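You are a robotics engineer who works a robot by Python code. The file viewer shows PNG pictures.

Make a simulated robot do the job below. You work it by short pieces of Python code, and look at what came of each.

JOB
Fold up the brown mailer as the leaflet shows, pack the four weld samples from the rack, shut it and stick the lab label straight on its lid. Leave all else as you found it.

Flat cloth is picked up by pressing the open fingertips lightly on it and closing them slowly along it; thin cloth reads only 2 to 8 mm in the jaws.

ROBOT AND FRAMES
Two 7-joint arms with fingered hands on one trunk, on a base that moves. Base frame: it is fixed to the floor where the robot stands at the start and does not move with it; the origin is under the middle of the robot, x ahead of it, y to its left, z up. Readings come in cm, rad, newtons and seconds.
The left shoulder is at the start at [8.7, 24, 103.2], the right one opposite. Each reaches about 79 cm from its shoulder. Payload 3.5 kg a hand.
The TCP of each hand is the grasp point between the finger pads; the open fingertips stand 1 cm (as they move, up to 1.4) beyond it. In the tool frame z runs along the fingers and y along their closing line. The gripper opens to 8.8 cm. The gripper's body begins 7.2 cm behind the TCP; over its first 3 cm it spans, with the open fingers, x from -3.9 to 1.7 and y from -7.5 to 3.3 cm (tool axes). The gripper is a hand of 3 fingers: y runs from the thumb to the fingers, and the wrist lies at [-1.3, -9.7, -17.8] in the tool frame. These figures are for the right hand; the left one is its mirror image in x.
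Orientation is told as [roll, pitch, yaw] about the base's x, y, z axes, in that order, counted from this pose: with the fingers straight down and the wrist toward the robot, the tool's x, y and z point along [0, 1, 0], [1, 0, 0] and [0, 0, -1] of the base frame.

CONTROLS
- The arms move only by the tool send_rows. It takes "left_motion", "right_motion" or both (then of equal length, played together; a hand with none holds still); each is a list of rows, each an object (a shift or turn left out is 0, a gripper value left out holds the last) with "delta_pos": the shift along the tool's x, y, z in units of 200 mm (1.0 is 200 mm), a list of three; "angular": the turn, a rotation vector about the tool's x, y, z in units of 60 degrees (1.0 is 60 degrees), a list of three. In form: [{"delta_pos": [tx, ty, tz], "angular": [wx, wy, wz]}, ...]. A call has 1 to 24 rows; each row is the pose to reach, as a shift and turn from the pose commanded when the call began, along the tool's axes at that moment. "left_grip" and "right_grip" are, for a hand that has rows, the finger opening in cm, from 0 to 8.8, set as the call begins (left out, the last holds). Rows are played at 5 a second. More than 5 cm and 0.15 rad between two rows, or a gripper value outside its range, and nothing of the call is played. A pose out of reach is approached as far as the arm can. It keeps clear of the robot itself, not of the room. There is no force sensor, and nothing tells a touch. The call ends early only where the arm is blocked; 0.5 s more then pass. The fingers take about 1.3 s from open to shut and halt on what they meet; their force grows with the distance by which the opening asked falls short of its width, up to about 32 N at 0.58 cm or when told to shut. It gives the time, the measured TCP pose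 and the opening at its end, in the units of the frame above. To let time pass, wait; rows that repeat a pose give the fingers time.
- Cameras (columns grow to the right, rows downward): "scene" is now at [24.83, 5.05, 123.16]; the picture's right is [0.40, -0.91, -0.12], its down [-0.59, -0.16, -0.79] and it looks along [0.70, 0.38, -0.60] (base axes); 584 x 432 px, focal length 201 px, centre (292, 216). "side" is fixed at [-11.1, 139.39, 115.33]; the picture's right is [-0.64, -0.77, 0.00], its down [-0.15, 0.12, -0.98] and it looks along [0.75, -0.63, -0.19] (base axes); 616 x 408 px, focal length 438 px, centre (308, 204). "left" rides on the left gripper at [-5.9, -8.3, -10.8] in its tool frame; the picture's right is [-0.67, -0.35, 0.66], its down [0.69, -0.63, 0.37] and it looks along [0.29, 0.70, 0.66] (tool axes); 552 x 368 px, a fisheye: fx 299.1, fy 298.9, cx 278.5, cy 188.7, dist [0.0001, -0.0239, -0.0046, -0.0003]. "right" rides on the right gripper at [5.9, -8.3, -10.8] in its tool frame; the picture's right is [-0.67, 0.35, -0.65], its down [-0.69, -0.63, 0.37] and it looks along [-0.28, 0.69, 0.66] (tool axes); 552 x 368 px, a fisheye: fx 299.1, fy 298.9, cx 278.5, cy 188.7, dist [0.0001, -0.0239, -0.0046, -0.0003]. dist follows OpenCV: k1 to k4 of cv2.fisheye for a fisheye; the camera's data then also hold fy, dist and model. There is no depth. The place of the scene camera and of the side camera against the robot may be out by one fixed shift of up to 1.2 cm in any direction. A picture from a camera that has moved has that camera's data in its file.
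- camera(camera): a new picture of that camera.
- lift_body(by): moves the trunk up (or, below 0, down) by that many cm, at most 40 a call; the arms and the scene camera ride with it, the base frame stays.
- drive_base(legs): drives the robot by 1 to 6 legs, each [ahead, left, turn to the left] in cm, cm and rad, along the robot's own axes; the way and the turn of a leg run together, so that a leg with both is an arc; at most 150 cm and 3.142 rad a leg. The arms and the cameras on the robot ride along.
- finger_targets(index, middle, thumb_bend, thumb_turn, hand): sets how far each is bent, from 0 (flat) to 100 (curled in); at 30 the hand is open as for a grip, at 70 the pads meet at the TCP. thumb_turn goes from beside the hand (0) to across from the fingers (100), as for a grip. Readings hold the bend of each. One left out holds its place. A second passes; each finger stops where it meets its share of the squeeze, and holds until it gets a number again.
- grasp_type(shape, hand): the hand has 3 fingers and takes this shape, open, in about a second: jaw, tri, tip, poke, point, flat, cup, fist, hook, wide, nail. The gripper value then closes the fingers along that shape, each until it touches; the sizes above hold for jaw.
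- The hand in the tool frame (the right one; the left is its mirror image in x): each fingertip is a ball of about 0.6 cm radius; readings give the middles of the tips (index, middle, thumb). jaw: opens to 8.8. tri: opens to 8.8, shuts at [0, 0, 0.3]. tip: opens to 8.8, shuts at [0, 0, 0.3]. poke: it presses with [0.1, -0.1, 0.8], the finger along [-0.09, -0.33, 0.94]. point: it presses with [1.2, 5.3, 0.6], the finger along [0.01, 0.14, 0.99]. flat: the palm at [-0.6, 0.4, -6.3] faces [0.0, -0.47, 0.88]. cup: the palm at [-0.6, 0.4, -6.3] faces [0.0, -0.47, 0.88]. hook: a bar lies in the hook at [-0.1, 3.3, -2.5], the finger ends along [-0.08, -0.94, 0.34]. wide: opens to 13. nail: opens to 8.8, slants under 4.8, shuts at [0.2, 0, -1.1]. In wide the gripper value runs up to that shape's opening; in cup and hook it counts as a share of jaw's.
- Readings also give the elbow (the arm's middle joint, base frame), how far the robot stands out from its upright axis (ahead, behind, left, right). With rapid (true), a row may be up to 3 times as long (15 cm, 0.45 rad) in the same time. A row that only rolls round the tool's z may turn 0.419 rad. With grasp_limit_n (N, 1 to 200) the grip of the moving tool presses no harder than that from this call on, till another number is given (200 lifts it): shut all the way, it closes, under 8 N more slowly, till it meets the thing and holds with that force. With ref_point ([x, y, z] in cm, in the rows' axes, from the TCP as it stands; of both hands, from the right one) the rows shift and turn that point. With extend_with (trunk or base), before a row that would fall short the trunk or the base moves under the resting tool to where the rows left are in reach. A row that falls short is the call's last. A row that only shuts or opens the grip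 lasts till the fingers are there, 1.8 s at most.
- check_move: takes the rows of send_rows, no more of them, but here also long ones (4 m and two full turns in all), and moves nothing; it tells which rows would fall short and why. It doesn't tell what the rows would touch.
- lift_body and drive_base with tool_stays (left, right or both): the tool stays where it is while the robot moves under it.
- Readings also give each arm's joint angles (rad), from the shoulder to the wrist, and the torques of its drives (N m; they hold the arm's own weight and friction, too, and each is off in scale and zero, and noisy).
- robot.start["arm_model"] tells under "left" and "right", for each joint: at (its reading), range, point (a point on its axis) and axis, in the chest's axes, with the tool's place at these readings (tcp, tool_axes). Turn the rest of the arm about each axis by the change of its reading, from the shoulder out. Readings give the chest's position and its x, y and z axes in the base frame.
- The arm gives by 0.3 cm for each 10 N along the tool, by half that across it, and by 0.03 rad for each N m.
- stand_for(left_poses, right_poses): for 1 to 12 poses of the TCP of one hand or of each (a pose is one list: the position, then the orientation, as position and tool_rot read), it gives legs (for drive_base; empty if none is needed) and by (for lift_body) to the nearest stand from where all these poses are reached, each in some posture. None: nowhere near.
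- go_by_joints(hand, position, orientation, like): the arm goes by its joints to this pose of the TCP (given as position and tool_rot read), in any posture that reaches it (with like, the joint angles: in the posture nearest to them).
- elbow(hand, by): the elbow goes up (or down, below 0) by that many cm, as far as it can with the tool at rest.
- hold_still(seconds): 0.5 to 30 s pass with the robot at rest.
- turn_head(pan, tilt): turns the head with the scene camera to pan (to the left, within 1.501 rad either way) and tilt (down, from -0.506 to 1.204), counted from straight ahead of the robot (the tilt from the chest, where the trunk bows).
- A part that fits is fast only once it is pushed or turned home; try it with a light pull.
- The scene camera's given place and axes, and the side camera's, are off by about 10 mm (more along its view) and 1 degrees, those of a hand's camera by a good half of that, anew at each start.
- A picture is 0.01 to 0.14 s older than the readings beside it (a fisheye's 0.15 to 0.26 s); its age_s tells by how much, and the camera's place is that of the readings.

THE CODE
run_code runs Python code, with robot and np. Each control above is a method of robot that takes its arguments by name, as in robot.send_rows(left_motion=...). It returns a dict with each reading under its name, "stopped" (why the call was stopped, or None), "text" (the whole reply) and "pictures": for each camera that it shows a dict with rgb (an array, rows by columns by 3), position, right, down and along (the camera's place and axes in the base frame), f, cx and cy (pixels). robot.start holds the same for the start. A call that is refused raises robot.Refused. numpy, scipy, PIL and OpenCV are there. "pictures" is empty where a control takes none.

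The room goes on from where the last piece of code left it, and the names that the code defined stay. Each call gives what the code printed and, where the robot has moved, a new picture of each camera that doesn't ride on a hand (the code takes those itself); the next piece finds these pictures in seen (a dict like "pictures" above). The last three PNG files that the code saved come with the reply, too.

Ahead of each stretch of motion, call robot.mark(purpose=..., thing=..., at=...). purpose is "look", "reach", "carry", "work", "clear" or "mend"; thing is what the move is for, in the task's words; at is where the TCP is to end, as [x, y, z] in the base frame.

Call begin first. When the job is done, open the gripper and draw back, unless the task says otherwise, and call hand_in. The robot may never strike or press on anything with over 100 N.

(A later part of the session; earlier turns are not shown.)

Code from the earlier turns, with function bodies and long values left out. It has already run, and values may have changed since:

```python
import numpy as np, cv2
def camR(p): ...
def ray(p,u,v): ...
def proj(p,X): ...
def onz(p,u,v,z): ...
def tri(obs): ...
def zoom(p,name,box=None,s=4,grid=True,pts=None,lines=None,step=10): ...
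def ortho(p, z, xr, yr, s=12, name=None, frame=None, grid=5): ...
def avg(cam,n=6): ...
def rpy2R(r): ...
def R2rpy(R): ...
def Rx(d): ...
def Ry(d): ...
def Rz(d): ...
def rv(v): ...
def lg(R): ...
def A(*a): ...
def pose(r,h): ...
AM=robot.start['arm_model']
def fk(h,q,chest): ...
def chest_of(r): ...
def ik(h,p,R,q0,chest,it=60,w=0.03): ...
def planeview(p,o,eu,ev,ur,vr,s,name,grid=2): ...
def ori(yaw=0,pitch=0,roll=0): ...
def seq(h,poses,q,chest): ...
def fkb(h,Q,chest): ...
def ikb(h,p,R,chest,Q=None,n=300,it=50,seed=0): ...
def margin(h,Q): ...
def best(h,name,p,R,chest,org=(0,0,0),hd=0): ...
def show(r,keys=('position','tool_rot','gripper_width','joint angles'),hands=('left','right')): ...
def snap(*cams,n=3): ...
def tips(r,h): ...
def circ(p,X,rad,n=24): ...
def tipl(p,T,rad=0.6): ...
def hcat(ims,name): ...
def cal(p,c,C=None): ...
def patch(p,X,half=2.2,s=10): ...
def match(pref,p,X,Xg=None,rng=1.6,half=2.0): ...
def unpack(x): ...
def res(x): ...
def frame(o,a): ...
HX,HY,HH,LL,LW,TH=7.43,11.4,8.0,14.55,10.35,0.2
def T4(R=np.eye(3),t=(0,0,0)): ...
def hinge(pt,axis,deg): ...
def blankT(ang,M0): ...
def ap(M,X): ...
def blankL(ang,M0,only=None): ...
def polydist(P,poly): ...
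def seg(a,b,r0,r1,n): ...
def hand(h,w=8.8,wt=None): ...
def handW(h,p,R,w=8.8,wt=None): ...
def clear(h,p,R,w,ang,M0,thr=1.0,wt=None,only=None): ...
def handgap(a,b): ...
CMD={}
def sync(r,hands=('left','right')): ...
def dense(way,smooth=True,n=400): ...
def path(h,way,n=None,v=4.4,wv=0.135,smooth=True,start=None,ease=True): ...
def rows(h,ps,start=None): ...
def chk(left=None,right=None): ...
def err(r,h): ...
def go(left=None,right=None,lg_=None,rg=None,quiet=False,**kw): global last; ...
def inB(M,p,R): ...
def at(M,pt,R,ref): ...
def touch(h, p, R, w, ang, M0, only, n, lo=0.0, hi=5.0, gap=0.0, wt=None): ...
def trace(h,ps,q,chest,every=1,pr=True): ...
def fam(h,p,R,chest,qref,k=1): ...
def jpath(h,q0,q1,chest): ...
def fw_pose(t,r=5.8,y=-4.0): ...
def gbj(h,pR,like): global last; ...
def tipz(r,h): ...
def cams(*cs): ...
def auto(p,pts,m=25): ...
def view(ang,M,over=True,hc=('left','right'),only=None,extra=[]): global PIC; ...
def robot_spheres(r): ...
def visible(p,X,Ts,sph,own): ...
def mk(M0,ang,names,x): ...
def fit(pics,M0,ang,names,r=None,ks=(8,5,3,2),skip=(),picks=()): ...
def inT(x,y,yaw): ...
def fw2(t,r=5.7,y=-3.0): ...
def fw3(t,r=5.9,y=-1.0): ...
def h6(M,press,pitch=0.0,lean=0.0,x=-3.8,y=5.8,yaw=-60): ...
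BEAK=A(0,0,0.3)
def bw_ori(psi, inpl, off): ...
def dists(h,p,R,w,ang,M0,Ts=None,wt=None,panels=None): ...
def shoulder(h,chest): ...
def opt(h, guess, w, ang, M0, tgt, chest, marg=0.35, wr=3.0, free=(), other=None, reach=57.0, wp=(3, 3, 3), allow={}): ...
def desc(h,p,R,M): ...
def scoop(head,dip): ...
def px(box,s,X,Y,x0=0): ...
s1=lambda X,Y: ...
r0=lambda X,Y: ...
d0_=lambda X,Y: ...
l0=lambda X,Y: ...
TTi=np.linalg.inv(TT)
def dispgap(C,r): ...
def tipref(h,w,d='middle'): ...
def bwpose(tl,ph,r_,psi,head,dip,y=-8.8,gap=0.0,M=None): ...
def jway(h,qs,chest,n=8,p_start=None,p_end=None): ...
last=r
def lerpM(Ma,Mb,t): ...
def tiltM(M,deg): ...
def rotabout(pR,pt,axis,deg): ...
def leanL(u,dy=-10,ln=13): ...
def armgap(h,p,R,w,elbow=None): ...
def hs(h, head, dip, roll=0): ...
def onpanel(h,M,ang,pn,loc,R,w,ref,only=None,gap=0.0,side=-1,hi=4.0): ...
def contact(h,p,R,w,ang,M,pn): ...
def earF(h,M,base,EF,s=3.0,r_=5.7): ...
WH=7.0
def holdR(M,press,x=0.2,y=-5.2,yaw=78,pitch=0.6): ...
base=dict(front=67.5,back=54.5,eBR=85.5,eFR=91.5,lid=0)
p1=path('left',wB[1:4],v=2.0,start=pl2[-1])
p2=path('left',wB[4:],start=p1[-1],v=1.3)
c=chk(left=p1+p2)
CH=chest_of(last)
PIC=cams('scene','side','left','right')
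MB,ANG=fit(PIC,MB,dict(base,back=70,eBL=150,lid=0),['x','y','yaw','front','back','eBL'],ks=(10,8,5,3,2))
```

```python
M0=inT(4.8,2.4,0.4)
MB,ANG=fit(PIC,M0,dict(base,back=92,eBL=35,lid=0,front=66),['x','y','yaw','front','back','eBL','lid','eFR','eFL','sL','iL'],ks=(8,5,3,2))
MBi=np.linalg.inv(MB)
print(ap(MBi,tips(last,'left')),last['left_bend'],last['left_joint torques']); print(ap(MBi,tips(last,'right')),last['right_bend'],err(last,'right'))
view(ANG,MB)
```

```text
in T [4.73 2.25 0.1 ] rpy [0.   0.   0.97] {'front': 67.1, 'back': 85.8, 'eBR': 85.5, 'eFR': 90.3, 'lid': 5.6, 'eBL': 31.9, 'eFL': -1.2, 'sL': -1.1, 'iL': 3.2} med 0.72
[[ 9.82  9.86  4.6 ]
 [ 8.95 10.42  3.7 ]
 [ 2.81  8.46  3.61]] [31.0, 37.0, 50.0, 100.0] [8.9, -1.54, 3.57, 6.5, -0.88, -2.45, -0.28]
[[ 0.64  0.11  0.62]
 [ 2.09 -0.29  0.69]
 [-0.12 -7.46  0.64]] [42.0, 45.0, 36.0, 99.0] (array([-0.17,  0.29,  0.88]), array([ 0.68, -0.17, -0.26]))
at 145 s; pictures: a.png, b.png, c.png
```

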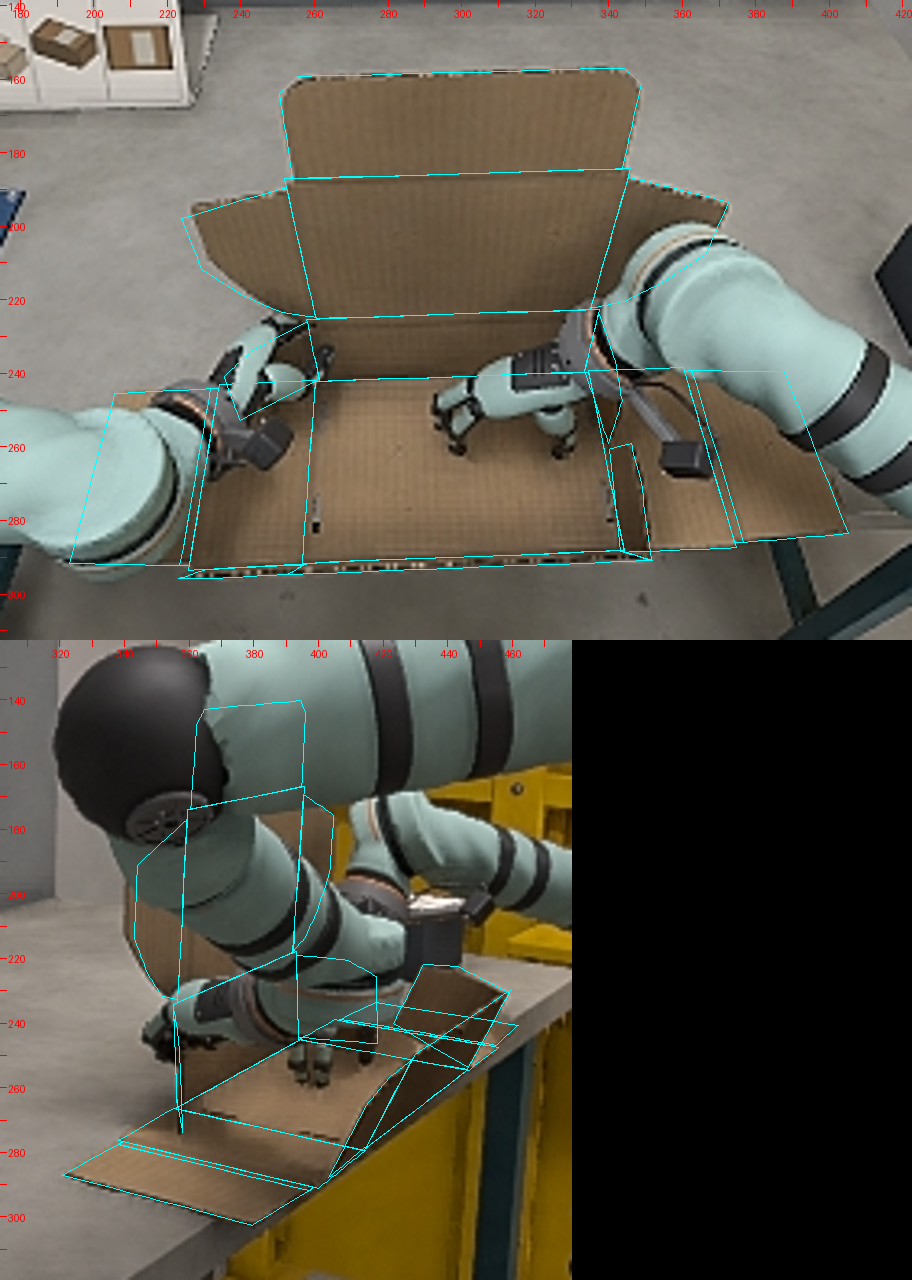

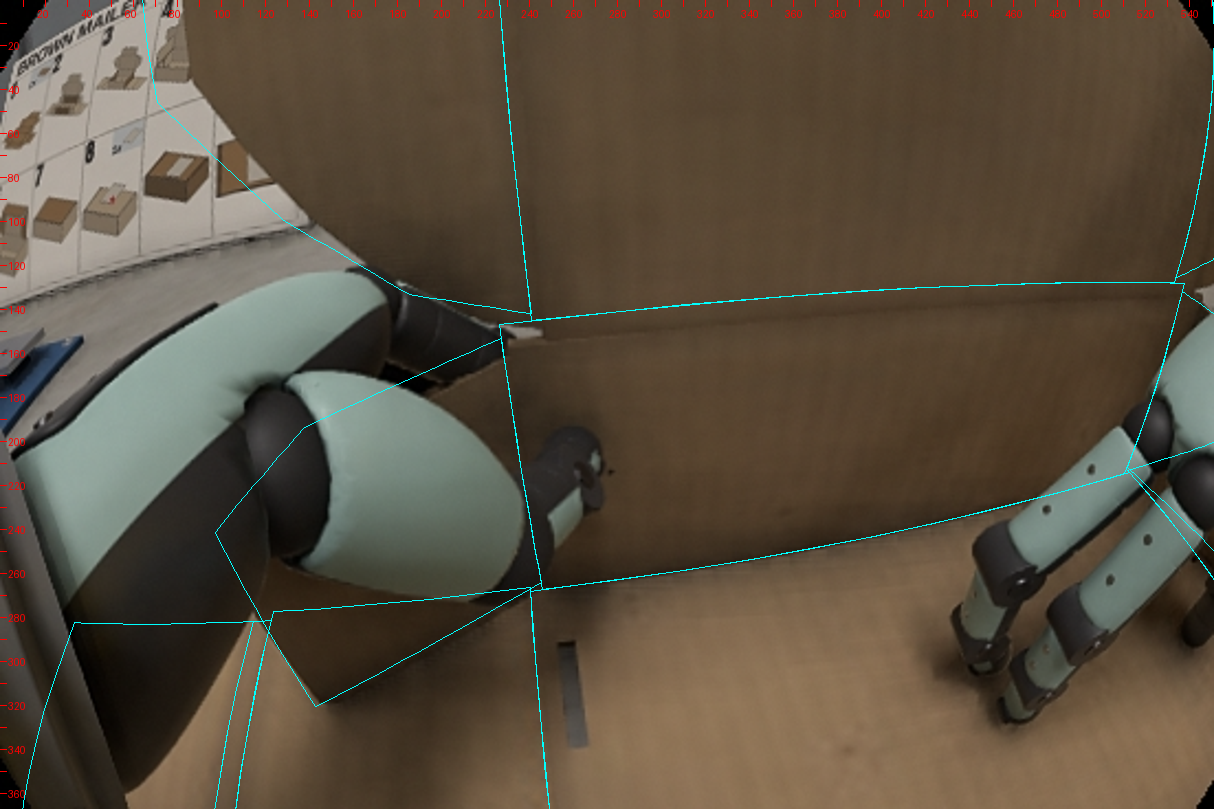

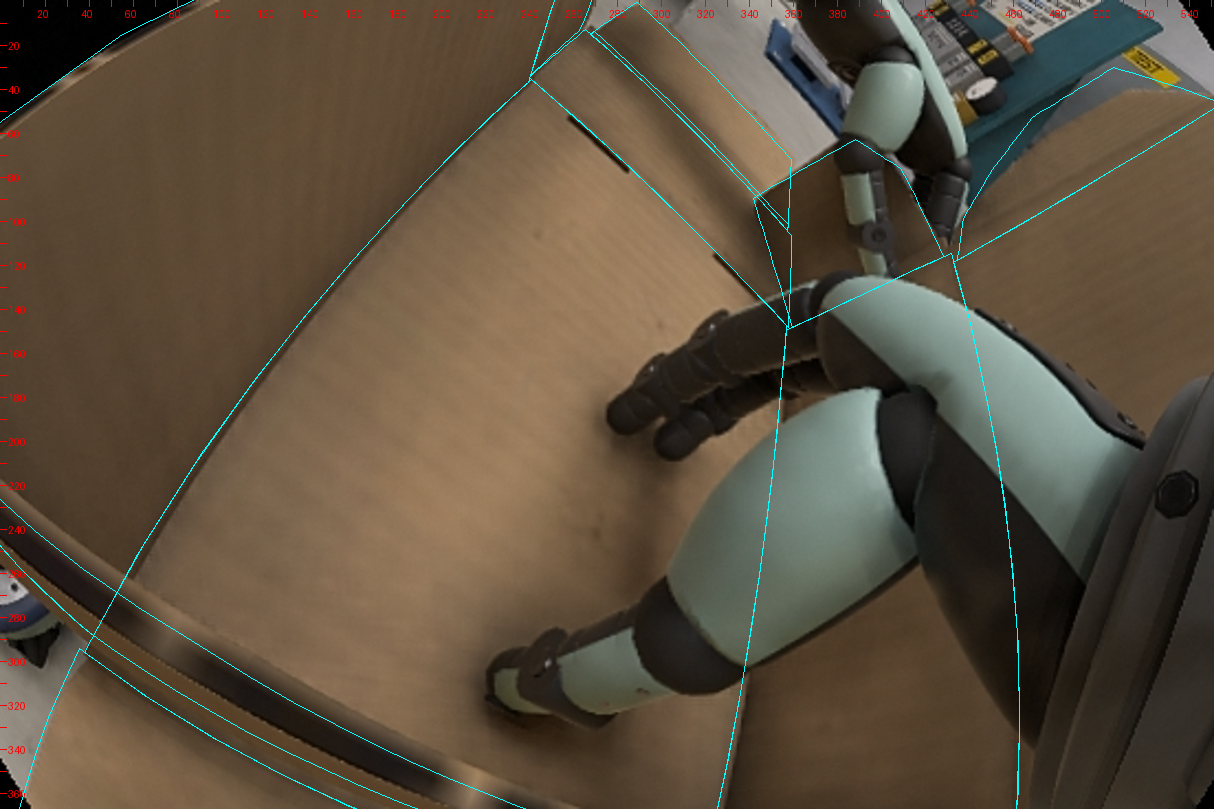

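```python
base.update(front=67,back=88,eBL=32,lid=2)
W=8.8; ref=(tipref('left',W)+tipref('left',W,'index'))/2
p0,R0_=CMD['left']; print(ap(MBi,p0),clear('left',p0,R0_,W,base,MB,1.5))
EB=[(25,88,92,42,3.2,16.3,0.5),(55,91,96,41,3.0,16.3,0),(90,88,92,42,2.6,16.5,0),(120,80,86,44,2.4,16.6,0),(149,70,80,46,2.2,16.6,0)]
wB=[]; HRm=pose(last,'right')
for e,b,hd,dp,s_,y_,gp in EB:
    a=dict(base,back=b,eBL=e)
    p,R=onpanel('left',MB,a,'eBL',(HX+s_,y_),hs('left',-hd,dp,8),W,ref,gap=gp); wB.append((p,R))
    print(e,contact('left',p,R,W,a,MB,'eBL'),clear('left',p,R,W,a,MB,1.5),handgap((p,R,W),(*HRm,WH)),ap(MBi,p).round(1),ap(MBi,p+R@ref).round(1),'reach %.1f'%np.linalg.norm(p+R@A(1.3,-9.7,-17.8)-shoulder('left',CH)))
# ear angle that the last pose gives for other wall angles
for b in (60,70,80,90):
    for e in np.arange(130,175,0.5):
        c=clear('left',*wB[-1],W,dict(base,back=b,eBL=e),MB,99,only=['eBL'])['eBL'][0]
        if c>0 and e>140: print(b,e); break
w0=(p0+MB[:3,:3]@A(0.6,3.2,0.2),hs('left',-80,45,8)); w0=(w0[0],MB[:3,:3]@w0[1])
pm=path('left',[w0,wB[0]],v=2.6)
for p,R in pm: print(ap(MBi,p).round(1),clear('left',p,R,W,base,MB,0.8))
p2=path('left',wB[1:],start=pm[-1],v=1.5); print(len(p2))
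qs=trace('left',pm+p2,np.array(last['left_joint angles']),CH,every=2)
```

```text
[4.65 8.63 3.98] {'back': (-0.8, 'index'), 'lid': (0.33, 'index'), 'eBL': (-0.79, 'index'), 'dL': (0.19, 'index')}
25 ('index', array([13. , 18.4])) {'eBL': (0.47, 'index')} (14.6, 'index', 'middle') [ 1.9 17.2  3. ] [ 6.8 16.5  3.2] reach 35.6
55 ('index', array([11. , 16.2])) {'eFL': (1.36, 'thumb'), 'eBL': (-0.02, 'index'), 'sL': (1.42, 'thumb')} (12.6, 'index', 'middle') [-1.2 16.   2.7] [ 3.7 14.9  2.9] reach 34.3
90 ('index', array([10.6, 16.7])) {'eFL': (-0.27, 'thumb'), 'eBL': (-0.02, 'index'), 'sL': (1.3, 'thumb')} (9.7, 'index', 'middle') [-2.8 12.8  2.6] [ 2.1 12.1  2.8] reach 31.7
120 ('index', array([10.3, 17. ])) {'front': (0.39, 'thumb'), 'eFL': (0.64, 'ring'), 'eBL': (0.0, 'index')} (6.6, 'index', 'middle') [-2.3  9.3  3.1] [2.6 9.1 3.3] reach 30.4
149 ('index', array([10.1, 17.1])) {'eFL': (1.23, 'ring'), 'eBL': (-0.01, 'index')} (4.8, 'index', 'middle') [-0.   6.3  3.1] [4.9 6.7 3.3] reach 31.6
60 146.5
70 149.5
80 154.0
90 159.5
[4.9 9.8 4.1] {'back': (0.14, 'index'), 'eBL': (-0.14, 'index'), 'dL': (0.1, 'index')}
[ 5.3 12.3  4.2] {}
[ 4.3 14.5  3.8] {}
[ 2.8 16.4  3.3] {}
[ 1.9 17.2  3. ] {}
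11
    0 e 0.0 0.00 [ 1.33  1.05 -1.85  2.19  2.59  1.05 -0.61] m 0.27 elb [-5. 47. 31.] wr [-3. 23. 15.]
    2 e 0.0 0.00 [ 1.29  1.24 -1.87  2.12  2.36  0.6  -0.29] m 0.39 elb [-9. 51. 33.] wr [-2. 31. 14.]
    4 e 0.0 0.00 [ 1.1   1.35 -1.72  2.11  2.06  0.39 -0.03] m 0.41 elb [-13.  54.  32.] wr [-3. 35. 13.]
    6 e 0.0 0.00 [ 1.03  1.36 -1.68  2.13  1.98  0.36 -0.  ] m 0.38 elb [-14.  54.  31.] wr [-4. 35. 13.]
    8 e 0.0 0.00 [ 1.06  1.32 -1.75  2.2   2.1   0.47 -0.19] m 0.32 elb [-13.  53.  31.] wr [-6. 32. 12.]
    10 e 0.0 0.00 [ 1.13  1.23 -1.84  2.28  2.28  0.74 -0.47] m 0.24 elb [-11.  52.  30.] wr [-8. 29. 13.]
    12 e 0.0 0.00 [ 1.2   1.11 -1.86  2.31  2.4   0.97 -0.64] m 0.21 elb [-8. 49. 29.] wr [-8. 25. 14.]
    14 e 0.0 0.00 [ 1.24  0.99 -1.83  2.28  2.5   1.14 -0.73] m 0.23 elb [-5. 46. 28.] wr [-8. 21. 14.]
    15 e 0.0 0.00 [ 1.24  0.97 -1.82  2.27  2.52  1.17 -0.75] m 0.25 elb [-5. 46. 28.] wr [-7. 21. 14.]
at 145 s; pictures: none, as the robot has not moved
```

```python
W=5.2; ref=(tipref('left',W)+tipref('left',W,'index'))/2
EB=[(35,90,94,42,3.2,16.3,0),(60,91,96,41,3.0,16.3,0),(90,88,92,42,2.6,16.5,0),(120,80,86,44,2.4,16.6,0),(151,72,80,46,2.2,16.6,0)]
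wC=[]
for e,b,hd,dp,s_,y_,gp in EB:
    a=dict(base,back=b,eBL=e)
    p,R=onpanel('left',MB,a,'eBL',(HX+s_,y_),hs('left',-hd,dp,8),W,ref,gap=gp); wC.append((p,R))
    print(e,contact('left',p,R,W,a,MB,'eBL'),clear('left',p,R,W,a,MB,1.5),handgap((p,R,W),(*HRm,WH)),ap(MBi,p).round(1),ap(MBi,p+R@ref).round(1))
pm=path('left',[w0,(wB[0][0]+MB[:3,:3]@A(1.2,0,0),wB[0][1])],v=2.6)
print([clear('left',p,R,8.8,base,MB,0.5) for p,R in pm])
p2=path('left',wC,start=pm[-1],v=1.5); print(len(p2))
c=chk(left=pm+p2)
if 'every row is in reach' in c['text']:
    robot.mark(purpose='mend',thing='back left ear of the brown mailer',at=[float(x) for x in pm[-1][0]])
    r=go(left=pm,lg_=8.8)
    PIC=cams('scene','side','left','right')
    MB,ANG=fit(PIC,MB,dict(base,back=84,eBL=25,lid=0),['x','y','yaw','front','back','eBL','lid'],ks=(8,5,3,2))
    view(ANG,MB)
```

```text
35 ('index', array([11.2, 16.1])) {'eBL': (-0.03, 'index')} (13.7, 'index', 'middle') [ 2.1 16.8  3.4] [ 5.2 15.9  3.2]
60 ('index', array([11. , 16.2])) {'eBL': (-0.04, 'index')} (12.2, 'index', 'middle') [ 0.3 15.5  3.1] [ 3.4 14.6  2.9]
90 ('index', array([10.6, 16.6])) {'eBL': (-0.04, 'index')} (9.7, 'index', 'middle') [-1.1 12.8  3. ] [ 2.1 12.1  2.8]
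120 ('index', array([10.3, 17. ])) {'eBL': (-0.02, 'index')} (6.6, 'index', 'middle') [-0.6  9.5  3.5] [2.6 9.1 3.3]
151 ('index', array([10.1, 17.1])) {'eBL': (-0.04, 'index')} (4.7, 'index', 'middle') [1.7 6.6 3.4] [5.  6.5 3.1]
[{'back': (0.08, 'index'), 'eBL': (-0.2, 'index'), 'dL': (0.1, 'index')}, {}, {}, {}, {}]
11
every row is in reach
left fingertips at the last pose, as now bent (base frame): [[56.7, 57.4, 83.8], [56.6, 58.5, 83.0], [55.7, 58.2, 84.7]]
left t 146.6 err [0.06 0.04 0.15] [-0.1  -0.21 -0.07] w 8.33 q [1.014, 1.346, -1.581, 2.077, 2.164, 0.311, -0.108] tips [[-0.48, 4.95, 0.15], [0.9, 4.94, 0.32], [0.0, -4.78, 0.24]]
in T [4.68 2.24 0.1 ] rpy [0.   0.   1.03] {'front': 67.3, 'back': 77.8, 'eBR': 85.5, 'eFR': 91.5, 'lid': -4.1, 'eBL': 19.2} med 0.65
at 147 s; pictures: scene, side, a.png, b.png, c.png
```

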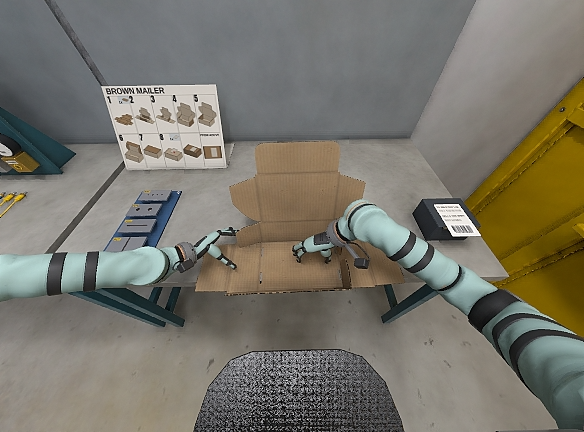

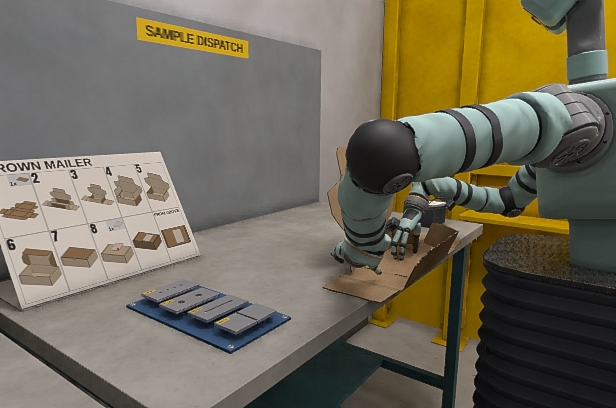

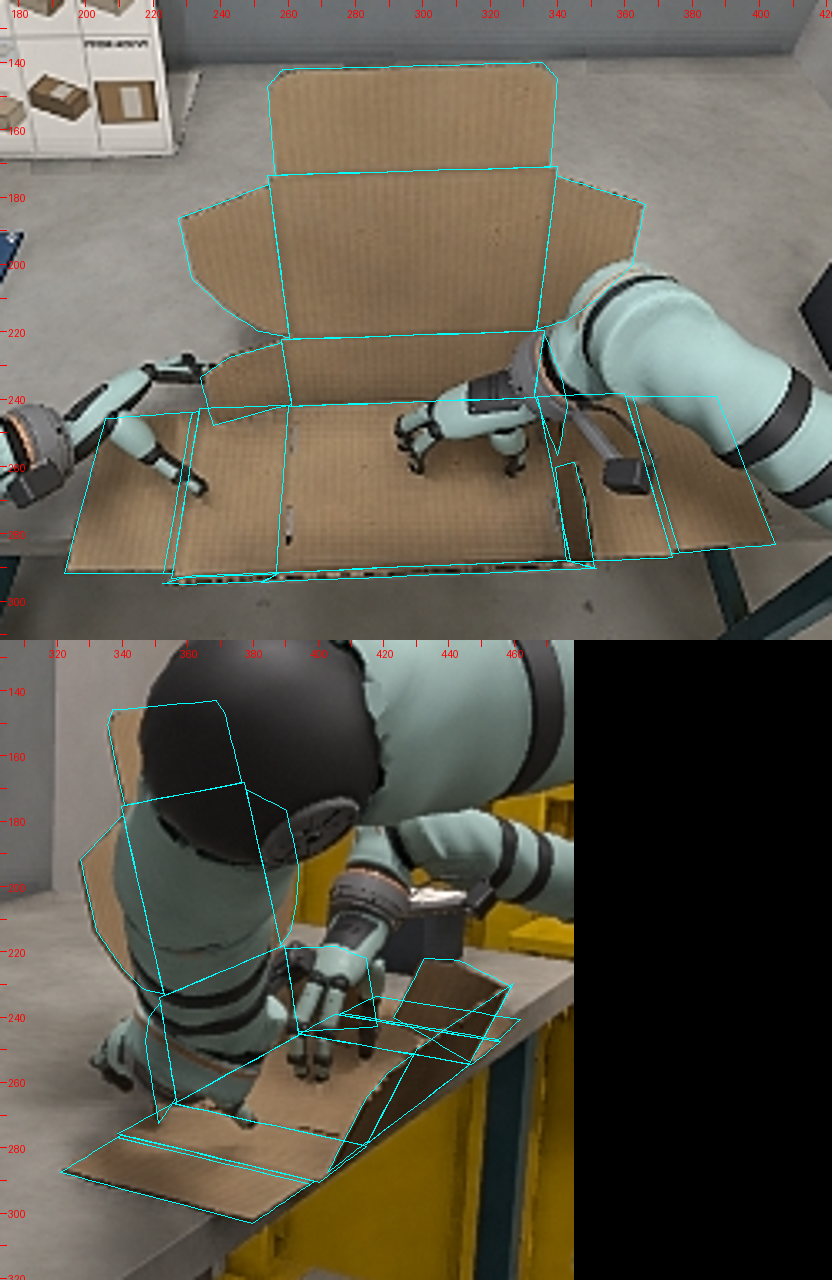

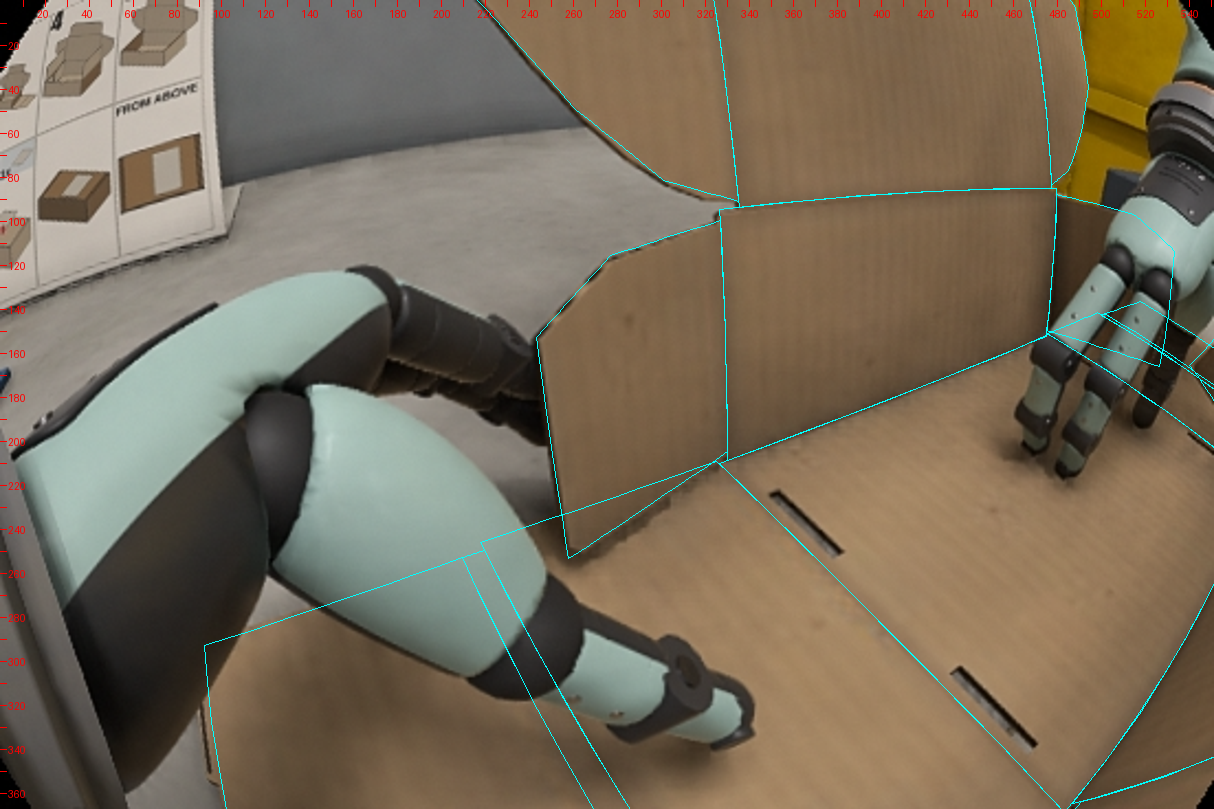

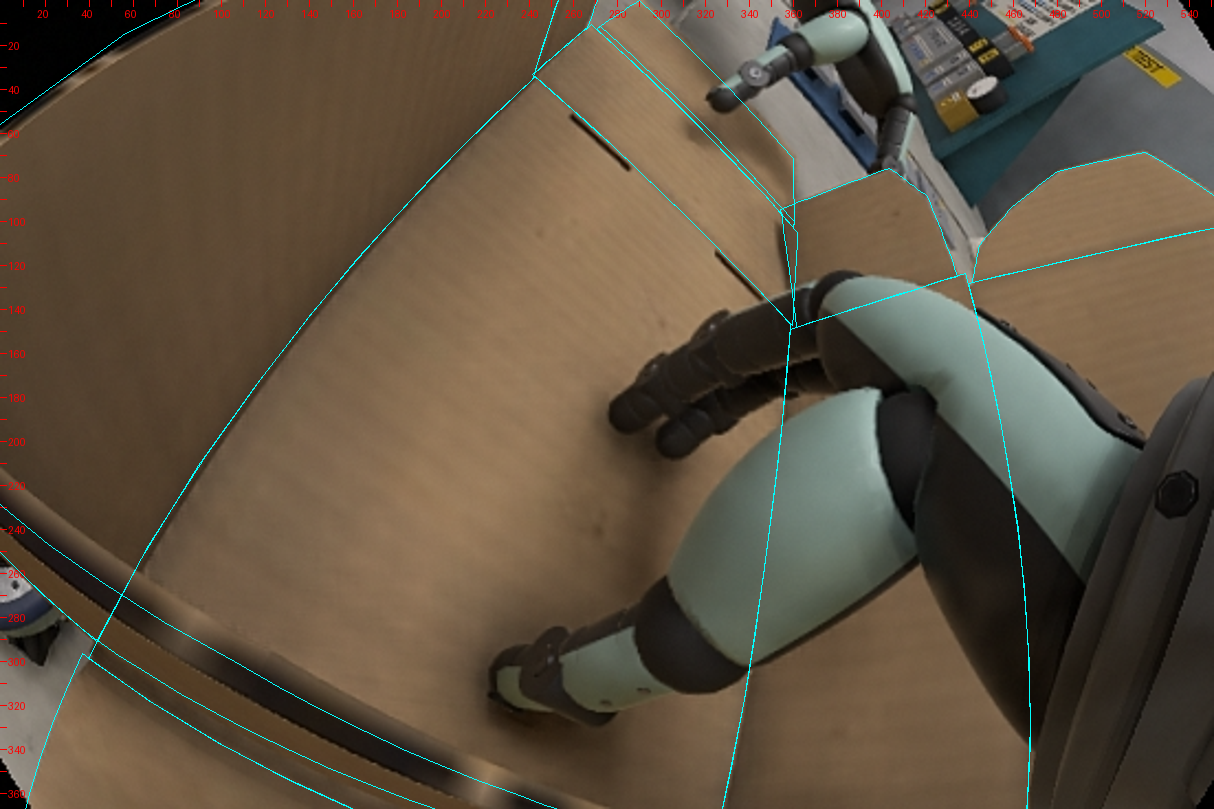

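```python
robot.mark(purpose='work',thing='back left ear of the brown mailer',at=[float(x) for x in p2[-1][0]])
r=go(left=p2,lg_=5.2)
PIC=cams('scene','side','left','right')
MB,ANG=fit(PIC,MB,dict(base,back=70,eBL=150,lid=0),['x','y','yaw','front','back','eBL'],ks=(10,8,5,3,2))
view(ANG,MB)
```

```text
left t 149.9 err [0.14 0.   0.08] [-0.07 -0.15 -0.32] w 5.08 q [1.265, 0.984, -1.801, 2.234, 2.571, 1.098, -0.73] tips [[-0.5, 3.19, 0.3], [0.86, 3.25, 0.25], [0.06, -3.23, 0.16]]
in T [4.73 2.18 0.1 ] rpy [0.   0.   1.12] {'front': 67.2, 'back': 66.0, 'eBR': 85.5, 'eFR': 91.5, 'lid': 0.0, 'eBL': 152.6} med 0.58
at 150 s; pictures: scene, side, a.png, b.png, c.png
```

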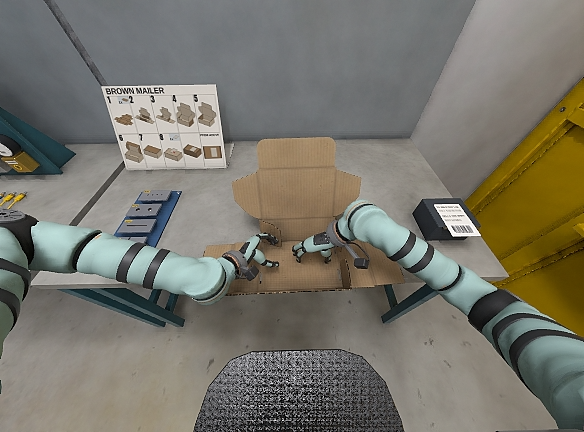

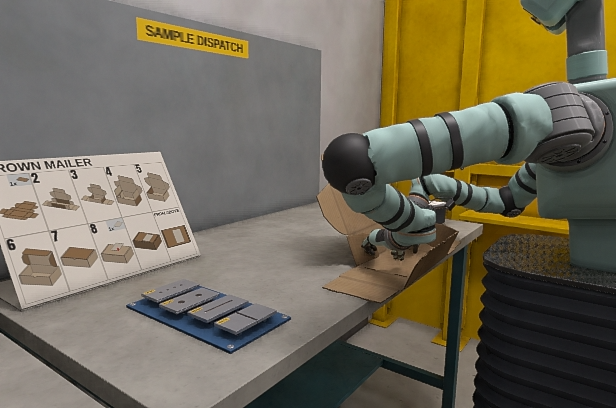

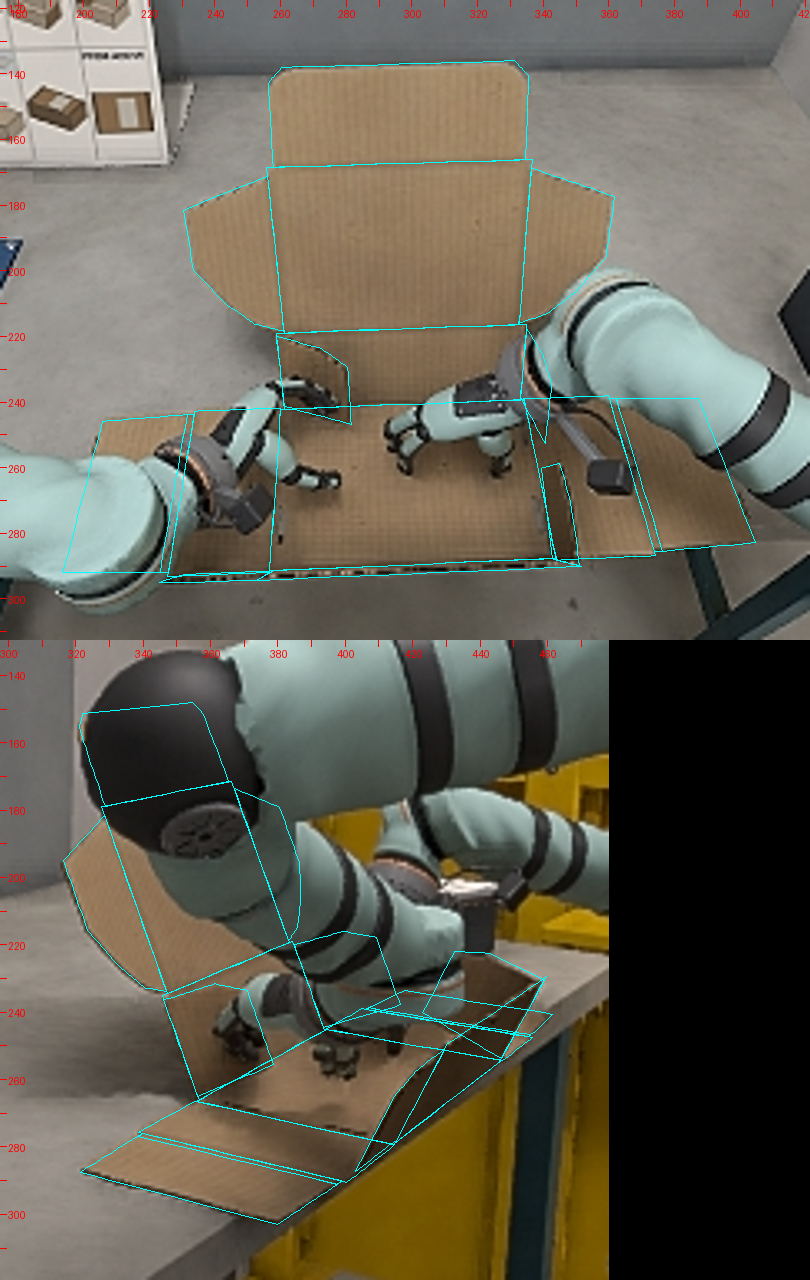

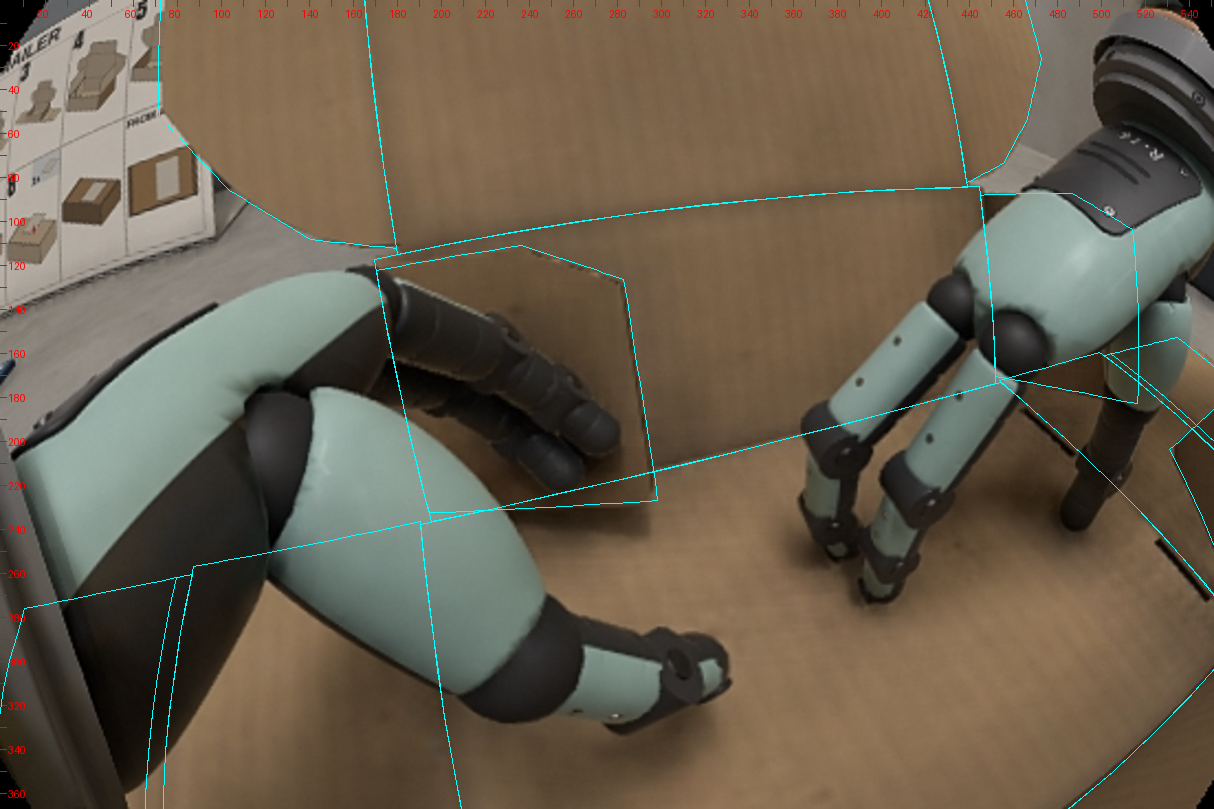

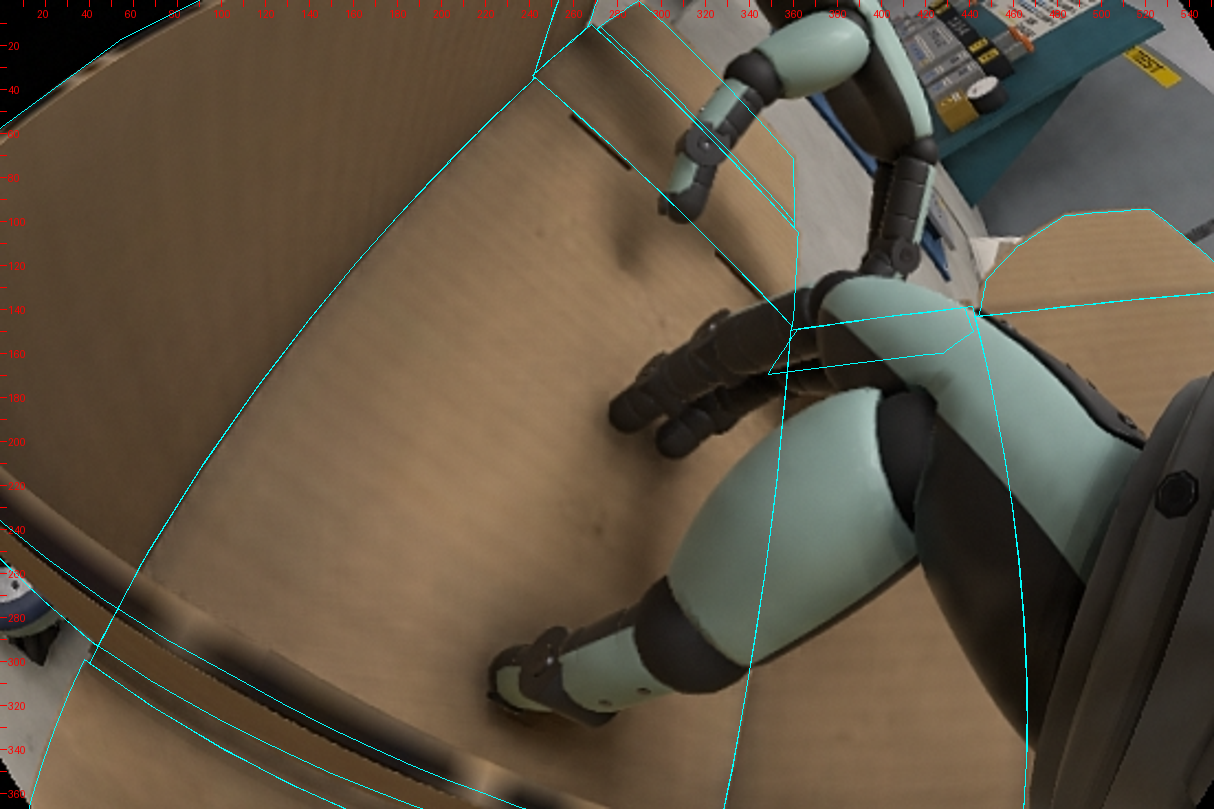

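```python
MBi=np.linalg.inv(MB); base.update(back=72,eBL=88,lid=0,front=67.2)
ret=[]
for e,b,hd,dp,gp in [(132,78,84,45,0),(112,88,89,43,0),(96,92,93,42,0),(84,92,95,42,0.6)]:
    a=dict(base,back=b,eBL=e)
    p,R=onpanel('left',MB,a,'eBL',(HX+2.2,16.6),hs('left',-hd,dp,8),W,ref,gap=gp); ret.append((p,R))
    print(e,contact('left',p,R,W,a,MB,'eBL'),clear('left',p,R,W,a,MB,1.0),ap(MBi,p).round(1))
wF=earF('left',MB,base,[(8,80,64,33),(25,90,68,35),(55,91,76,38),(90,86,88,44),(120,78,84,56),(149,70,76,68)],s=2.6)
pre=at(MB,A(-10.9,18.4,3.2),hs('left',-63,33,90),BEAK); print(clear('left',*pre,0.3,base,MB,2))
mid=[at(MB,A(-2.0,18.5,3.8),hs('left',-90,40,30),BEAK),at(MB,A(-6.0,21.6,3.8),hs('left',-78,36,60),BEAK),at(MB,A(-10.0,21.2,3.4),hs('left',-67,34,82),BEAK),pre]
pr_=path('left',ret,v=1.6); pq=path('left',mid,v=3.2,wv=0.145,start=pr_[-1])
print(len(pr_),len(pq))
for i,(p,R) in enumerate(pq): print(ap(MBi,p).round(1),clear('left',p,R,max(0.3,5.2-1.3*i),base,MB,1.0))
p3=path('left',wF,v=1.8,start=pq[-1])
qs=trace('left',pr_+pq+p3,np.array(last['left_joint angles']),CH,every=2)
c=chk(left=pr_+pq)
```

```text
132 ('index', array([10.1, 17. ])) {'eBL': (0.0, 'index')} [0.  8.3 3.4]
112 ('index', array([10.2, 16.9])) {'eBL': (-0.03, 'index')} [-1.2 10.5  2.6]
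96 ('index', array([10.2, 16.8])) {'base': (0.87, 'middle'), 'eBL': (-0.02, 'index'), 'sL': (0.78, 'middle'), 'table': (0.98, 'middle')} [-1.4 12.3  2.2]
84 ('index', array([10.2, 16.7])) {'eBL': (0.56, 'index'), 'sL': (0.79, 'middle'), 'table': (0.99, 'middle')} [-1.1 14.2  2.2]
8 ('middle', array([-12.8,  17.9])) {'eFL': (-0.02, 'middle')} (16.7, 'middle', 'index') [-8.9 17.2  2.6]
25 ('middle', array([-10.6,  17.1])) {'eFL': (-0.03, 'middle')} (15.6, 'middle', 'index') [-6.6 17.1  2.8]
55 ('middle', array([-10.6,  17.4])) {'eFL': (-0.02, 'middle')} (13.3, 'middle', 'index') [-3.6 15.7  2.7]
90 ('index', array([-10.6,  16.3])) {'eFL': (0.0, 'index')} (9.7, 'middle', 'index') [-1.9 12.5  3.2]
120 ('index', array([-10.5,  16.8])) {'eFL': (0.0, 'index')} (7.3, 'middle', 'index') [-2.5  9.6  4. ]
149 ('index', array([-10.4,  17.3])) {'eFL': (-0.03, 'index')} (5.8, 'middle', 'index') [-4.6  6.9  4.1]
{'eFL': (0.16, 'middle')}
7 10
[-1.1 15.3  2.7] {}
[-1.4 17.3  3.6] {}
[-2.  18.8  4. ] {}
[-3.1 20.   4. ] {}
[-4.4 21.1  4. ] {}
[-5.9 21.8  4. ] {}
[-7.7 22.1  3.9] {}
[-9.6 21.8  3.7] {}
[-10.6  20.1   3.5] {}
[-11.   18.6   3.4] {'eFL': (0.16, 'middle')}
    0 e 0.0 0.00 [ 1.27  1.   -1.83  2.24  2.54  1.07 -0.7 ] m 0.27 elb [-5. 46. 29.] wr [-6. 22. 14.]
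    2 e 0.0 0.00 [ 1.24  1.11 -1.87  2.26  2.42  0.91 -0.58] m 0.25 elb [-7. 49. 30.] wr [-7. 25. 14.]
    4 e 0.0 0.00 [ 1.15  1.21 -1.83  2.21  2.24  0.64 -0.36] m 0.31 elb [-10.  51.  30.] wr [-6. 29. 12.]
    6 e 0.0 0.00 [ 1.11  1.29 -1.78  2.17  2.13  0.48 -0.21] m 0.35 elb [-12.  53.  31.] wr [-5. 32. 12.]
    8 e 0.0 0.00 [ 0.8   1.39 -1.45  2.13  1.49  0.34  0.25] m 0.38 elb [-17.  55.  30.] wr [-5. 36. 12.]
    10 e 0.0 0.00 [ 0.69  1.44 -1.43  2.06  0.84  0.6   0.47] m 0.45 elb [-19.  56.  30.] wr [-7. 40. 10.]
    12 e 0.0 0.00 [ 0.51  1.45 -1.33  2.02  0.59  0.85  0.26] m 0.49 elb [-22.  57.  29.] wr [-10.  42.   7.]
    14 e 0.0 0.00 [ 0.32  1.44 -1.24  2.05  0.45  0.97 -0.06] m 0.46 elb [-25.  57.  28.] wr [-14.  42.   6.]
    16 e 0.0 0.00 [ 0.23  1.36 -1.17  2.1   0.44  0.89 -0.26] m 0.42 elb [-26.  57.  25.] wr [-15.  39.   5.]
    18 e 0.0 0.00 [ 0.28  1.29 -1.16  2.04  0.42  0.84 -0.19] m 0.47 elb [-25.  56.  23.] wr [-13.  38.   4.]
    20 e 0.0 0.00 [ 0.47  1.28 -1.22  1.96  0.31  0.8   0.05] m 0.55 elb [-21.  55.  24.] wr [-7. 38.  5.]
    22 e 0.0 0.00 [ 0.71  1.22 -1.33  1.84  0.1   0.83  0.33] m 0.68 elb [-16.  53.  25.] wr [-1. 37.  7.]
    24 e 0.0 0.00 [ 0.92  1.17 -1.43  1.84 -0.07  0.72  0.62] m 0.68 elb [-12.  52.  26.] wr [ 3. 33. 10.]
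    26 e 0.0 0.00 [ 1.08  1.18 -1.54  2.08 -0.    0.19  0.94] m 0.44 elb [-10.  51.  29.] wr [ 0. 28. 15.]
    28 e 0.0 0.00 [ 1.21  1.14 -1.65  2.23  0.17 -0.21  1.07] m 0.28 elb [-8. 49. 30.] wr [-3. 24. 17.]
every row is in reach
left fingertips at the last pose, as now bent (base frame): [[39.7, 63.7, 86.1], [40.8, 64.6, 86.1], [37.7, 66.8, 80.7]]
at 150 s; pictures: scene, side
```

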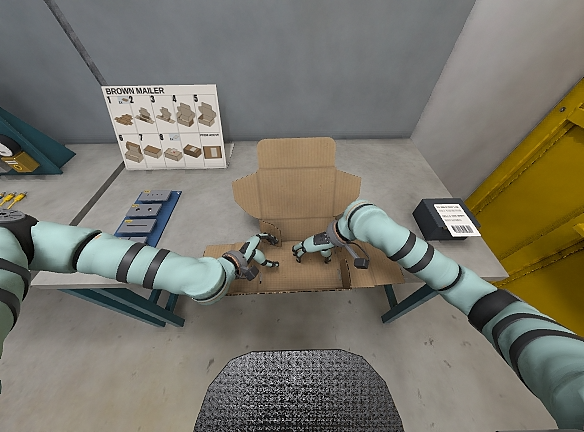

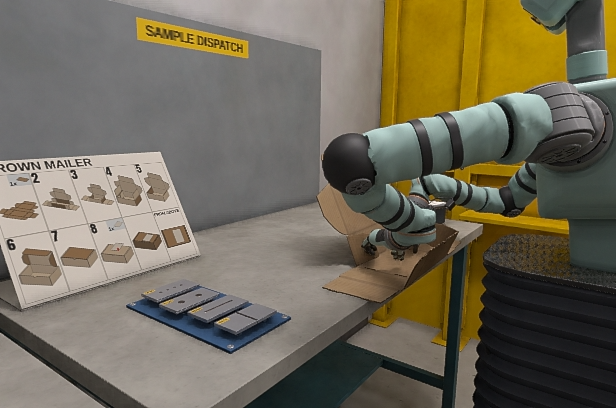

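```python
robot.mark(purpose='clear',thing='back left ear of the brown mailer',at=[float(x) for x in pr_[-1][0]])
r=go(left=pr_)
pq[-1]=(pq[-1][0]+MB[:3,:3]@A(-0.3,0,0),pq[-1][1])
robot.mark(purpose='reach',thing='front left ear of the brown mailer',at=[float(x) for x in pq[-1][0]])
r=go(left=pq,lg_=0.3); print(ap(TTi,r['left_elbow']))
PIC=cams('scene','side','left','right')
MB,ANG=fit(PIC,MB,dict(base,back=70,eBL=88,lid=0),['x','y','yaw','front','back','eBL','lid','eFL'],ks=(10,8,5,3,2))
view(ANG,MB)
```

```text
left t 152.2 err [0.11 0.08 0.16] [ 0.01 -0.25 -0.12] w 5.07 q [1.049, 1.299, -1.702, 2.178, 2.199, 0.454, -0.284] tips [[-0.5, 3.19, 0.3], [0.86, 3.25, 0.25], [0.06, -3.23, 0.16]]
left t 154.8 err [-0.03  0.07  0.14] [ 0.01 -0.11  0.05] w 0.36 q [0.34, 1.389, -1.311, 2.115, 0.506, 0.942, -0.363] tips [[-0.48, 0.74, 0.33], [0.89, 0.57, 0.36], [-0.09, -0.73, 0.2]]
[-24.05  56.67  26.05]
in T [4.73 2.27 0.1 ] rpy [0.   0.   1.04] {'front': 67.7, 'back': 66.9, 'eBR': 85.5, 'eFR': 91.5, 'lid': -2.7, 'eBL': 77.7, 'eFL': -2.9} med 0.55
at 155 s; pictures: scene, side, a.png, b.png, c.png
```

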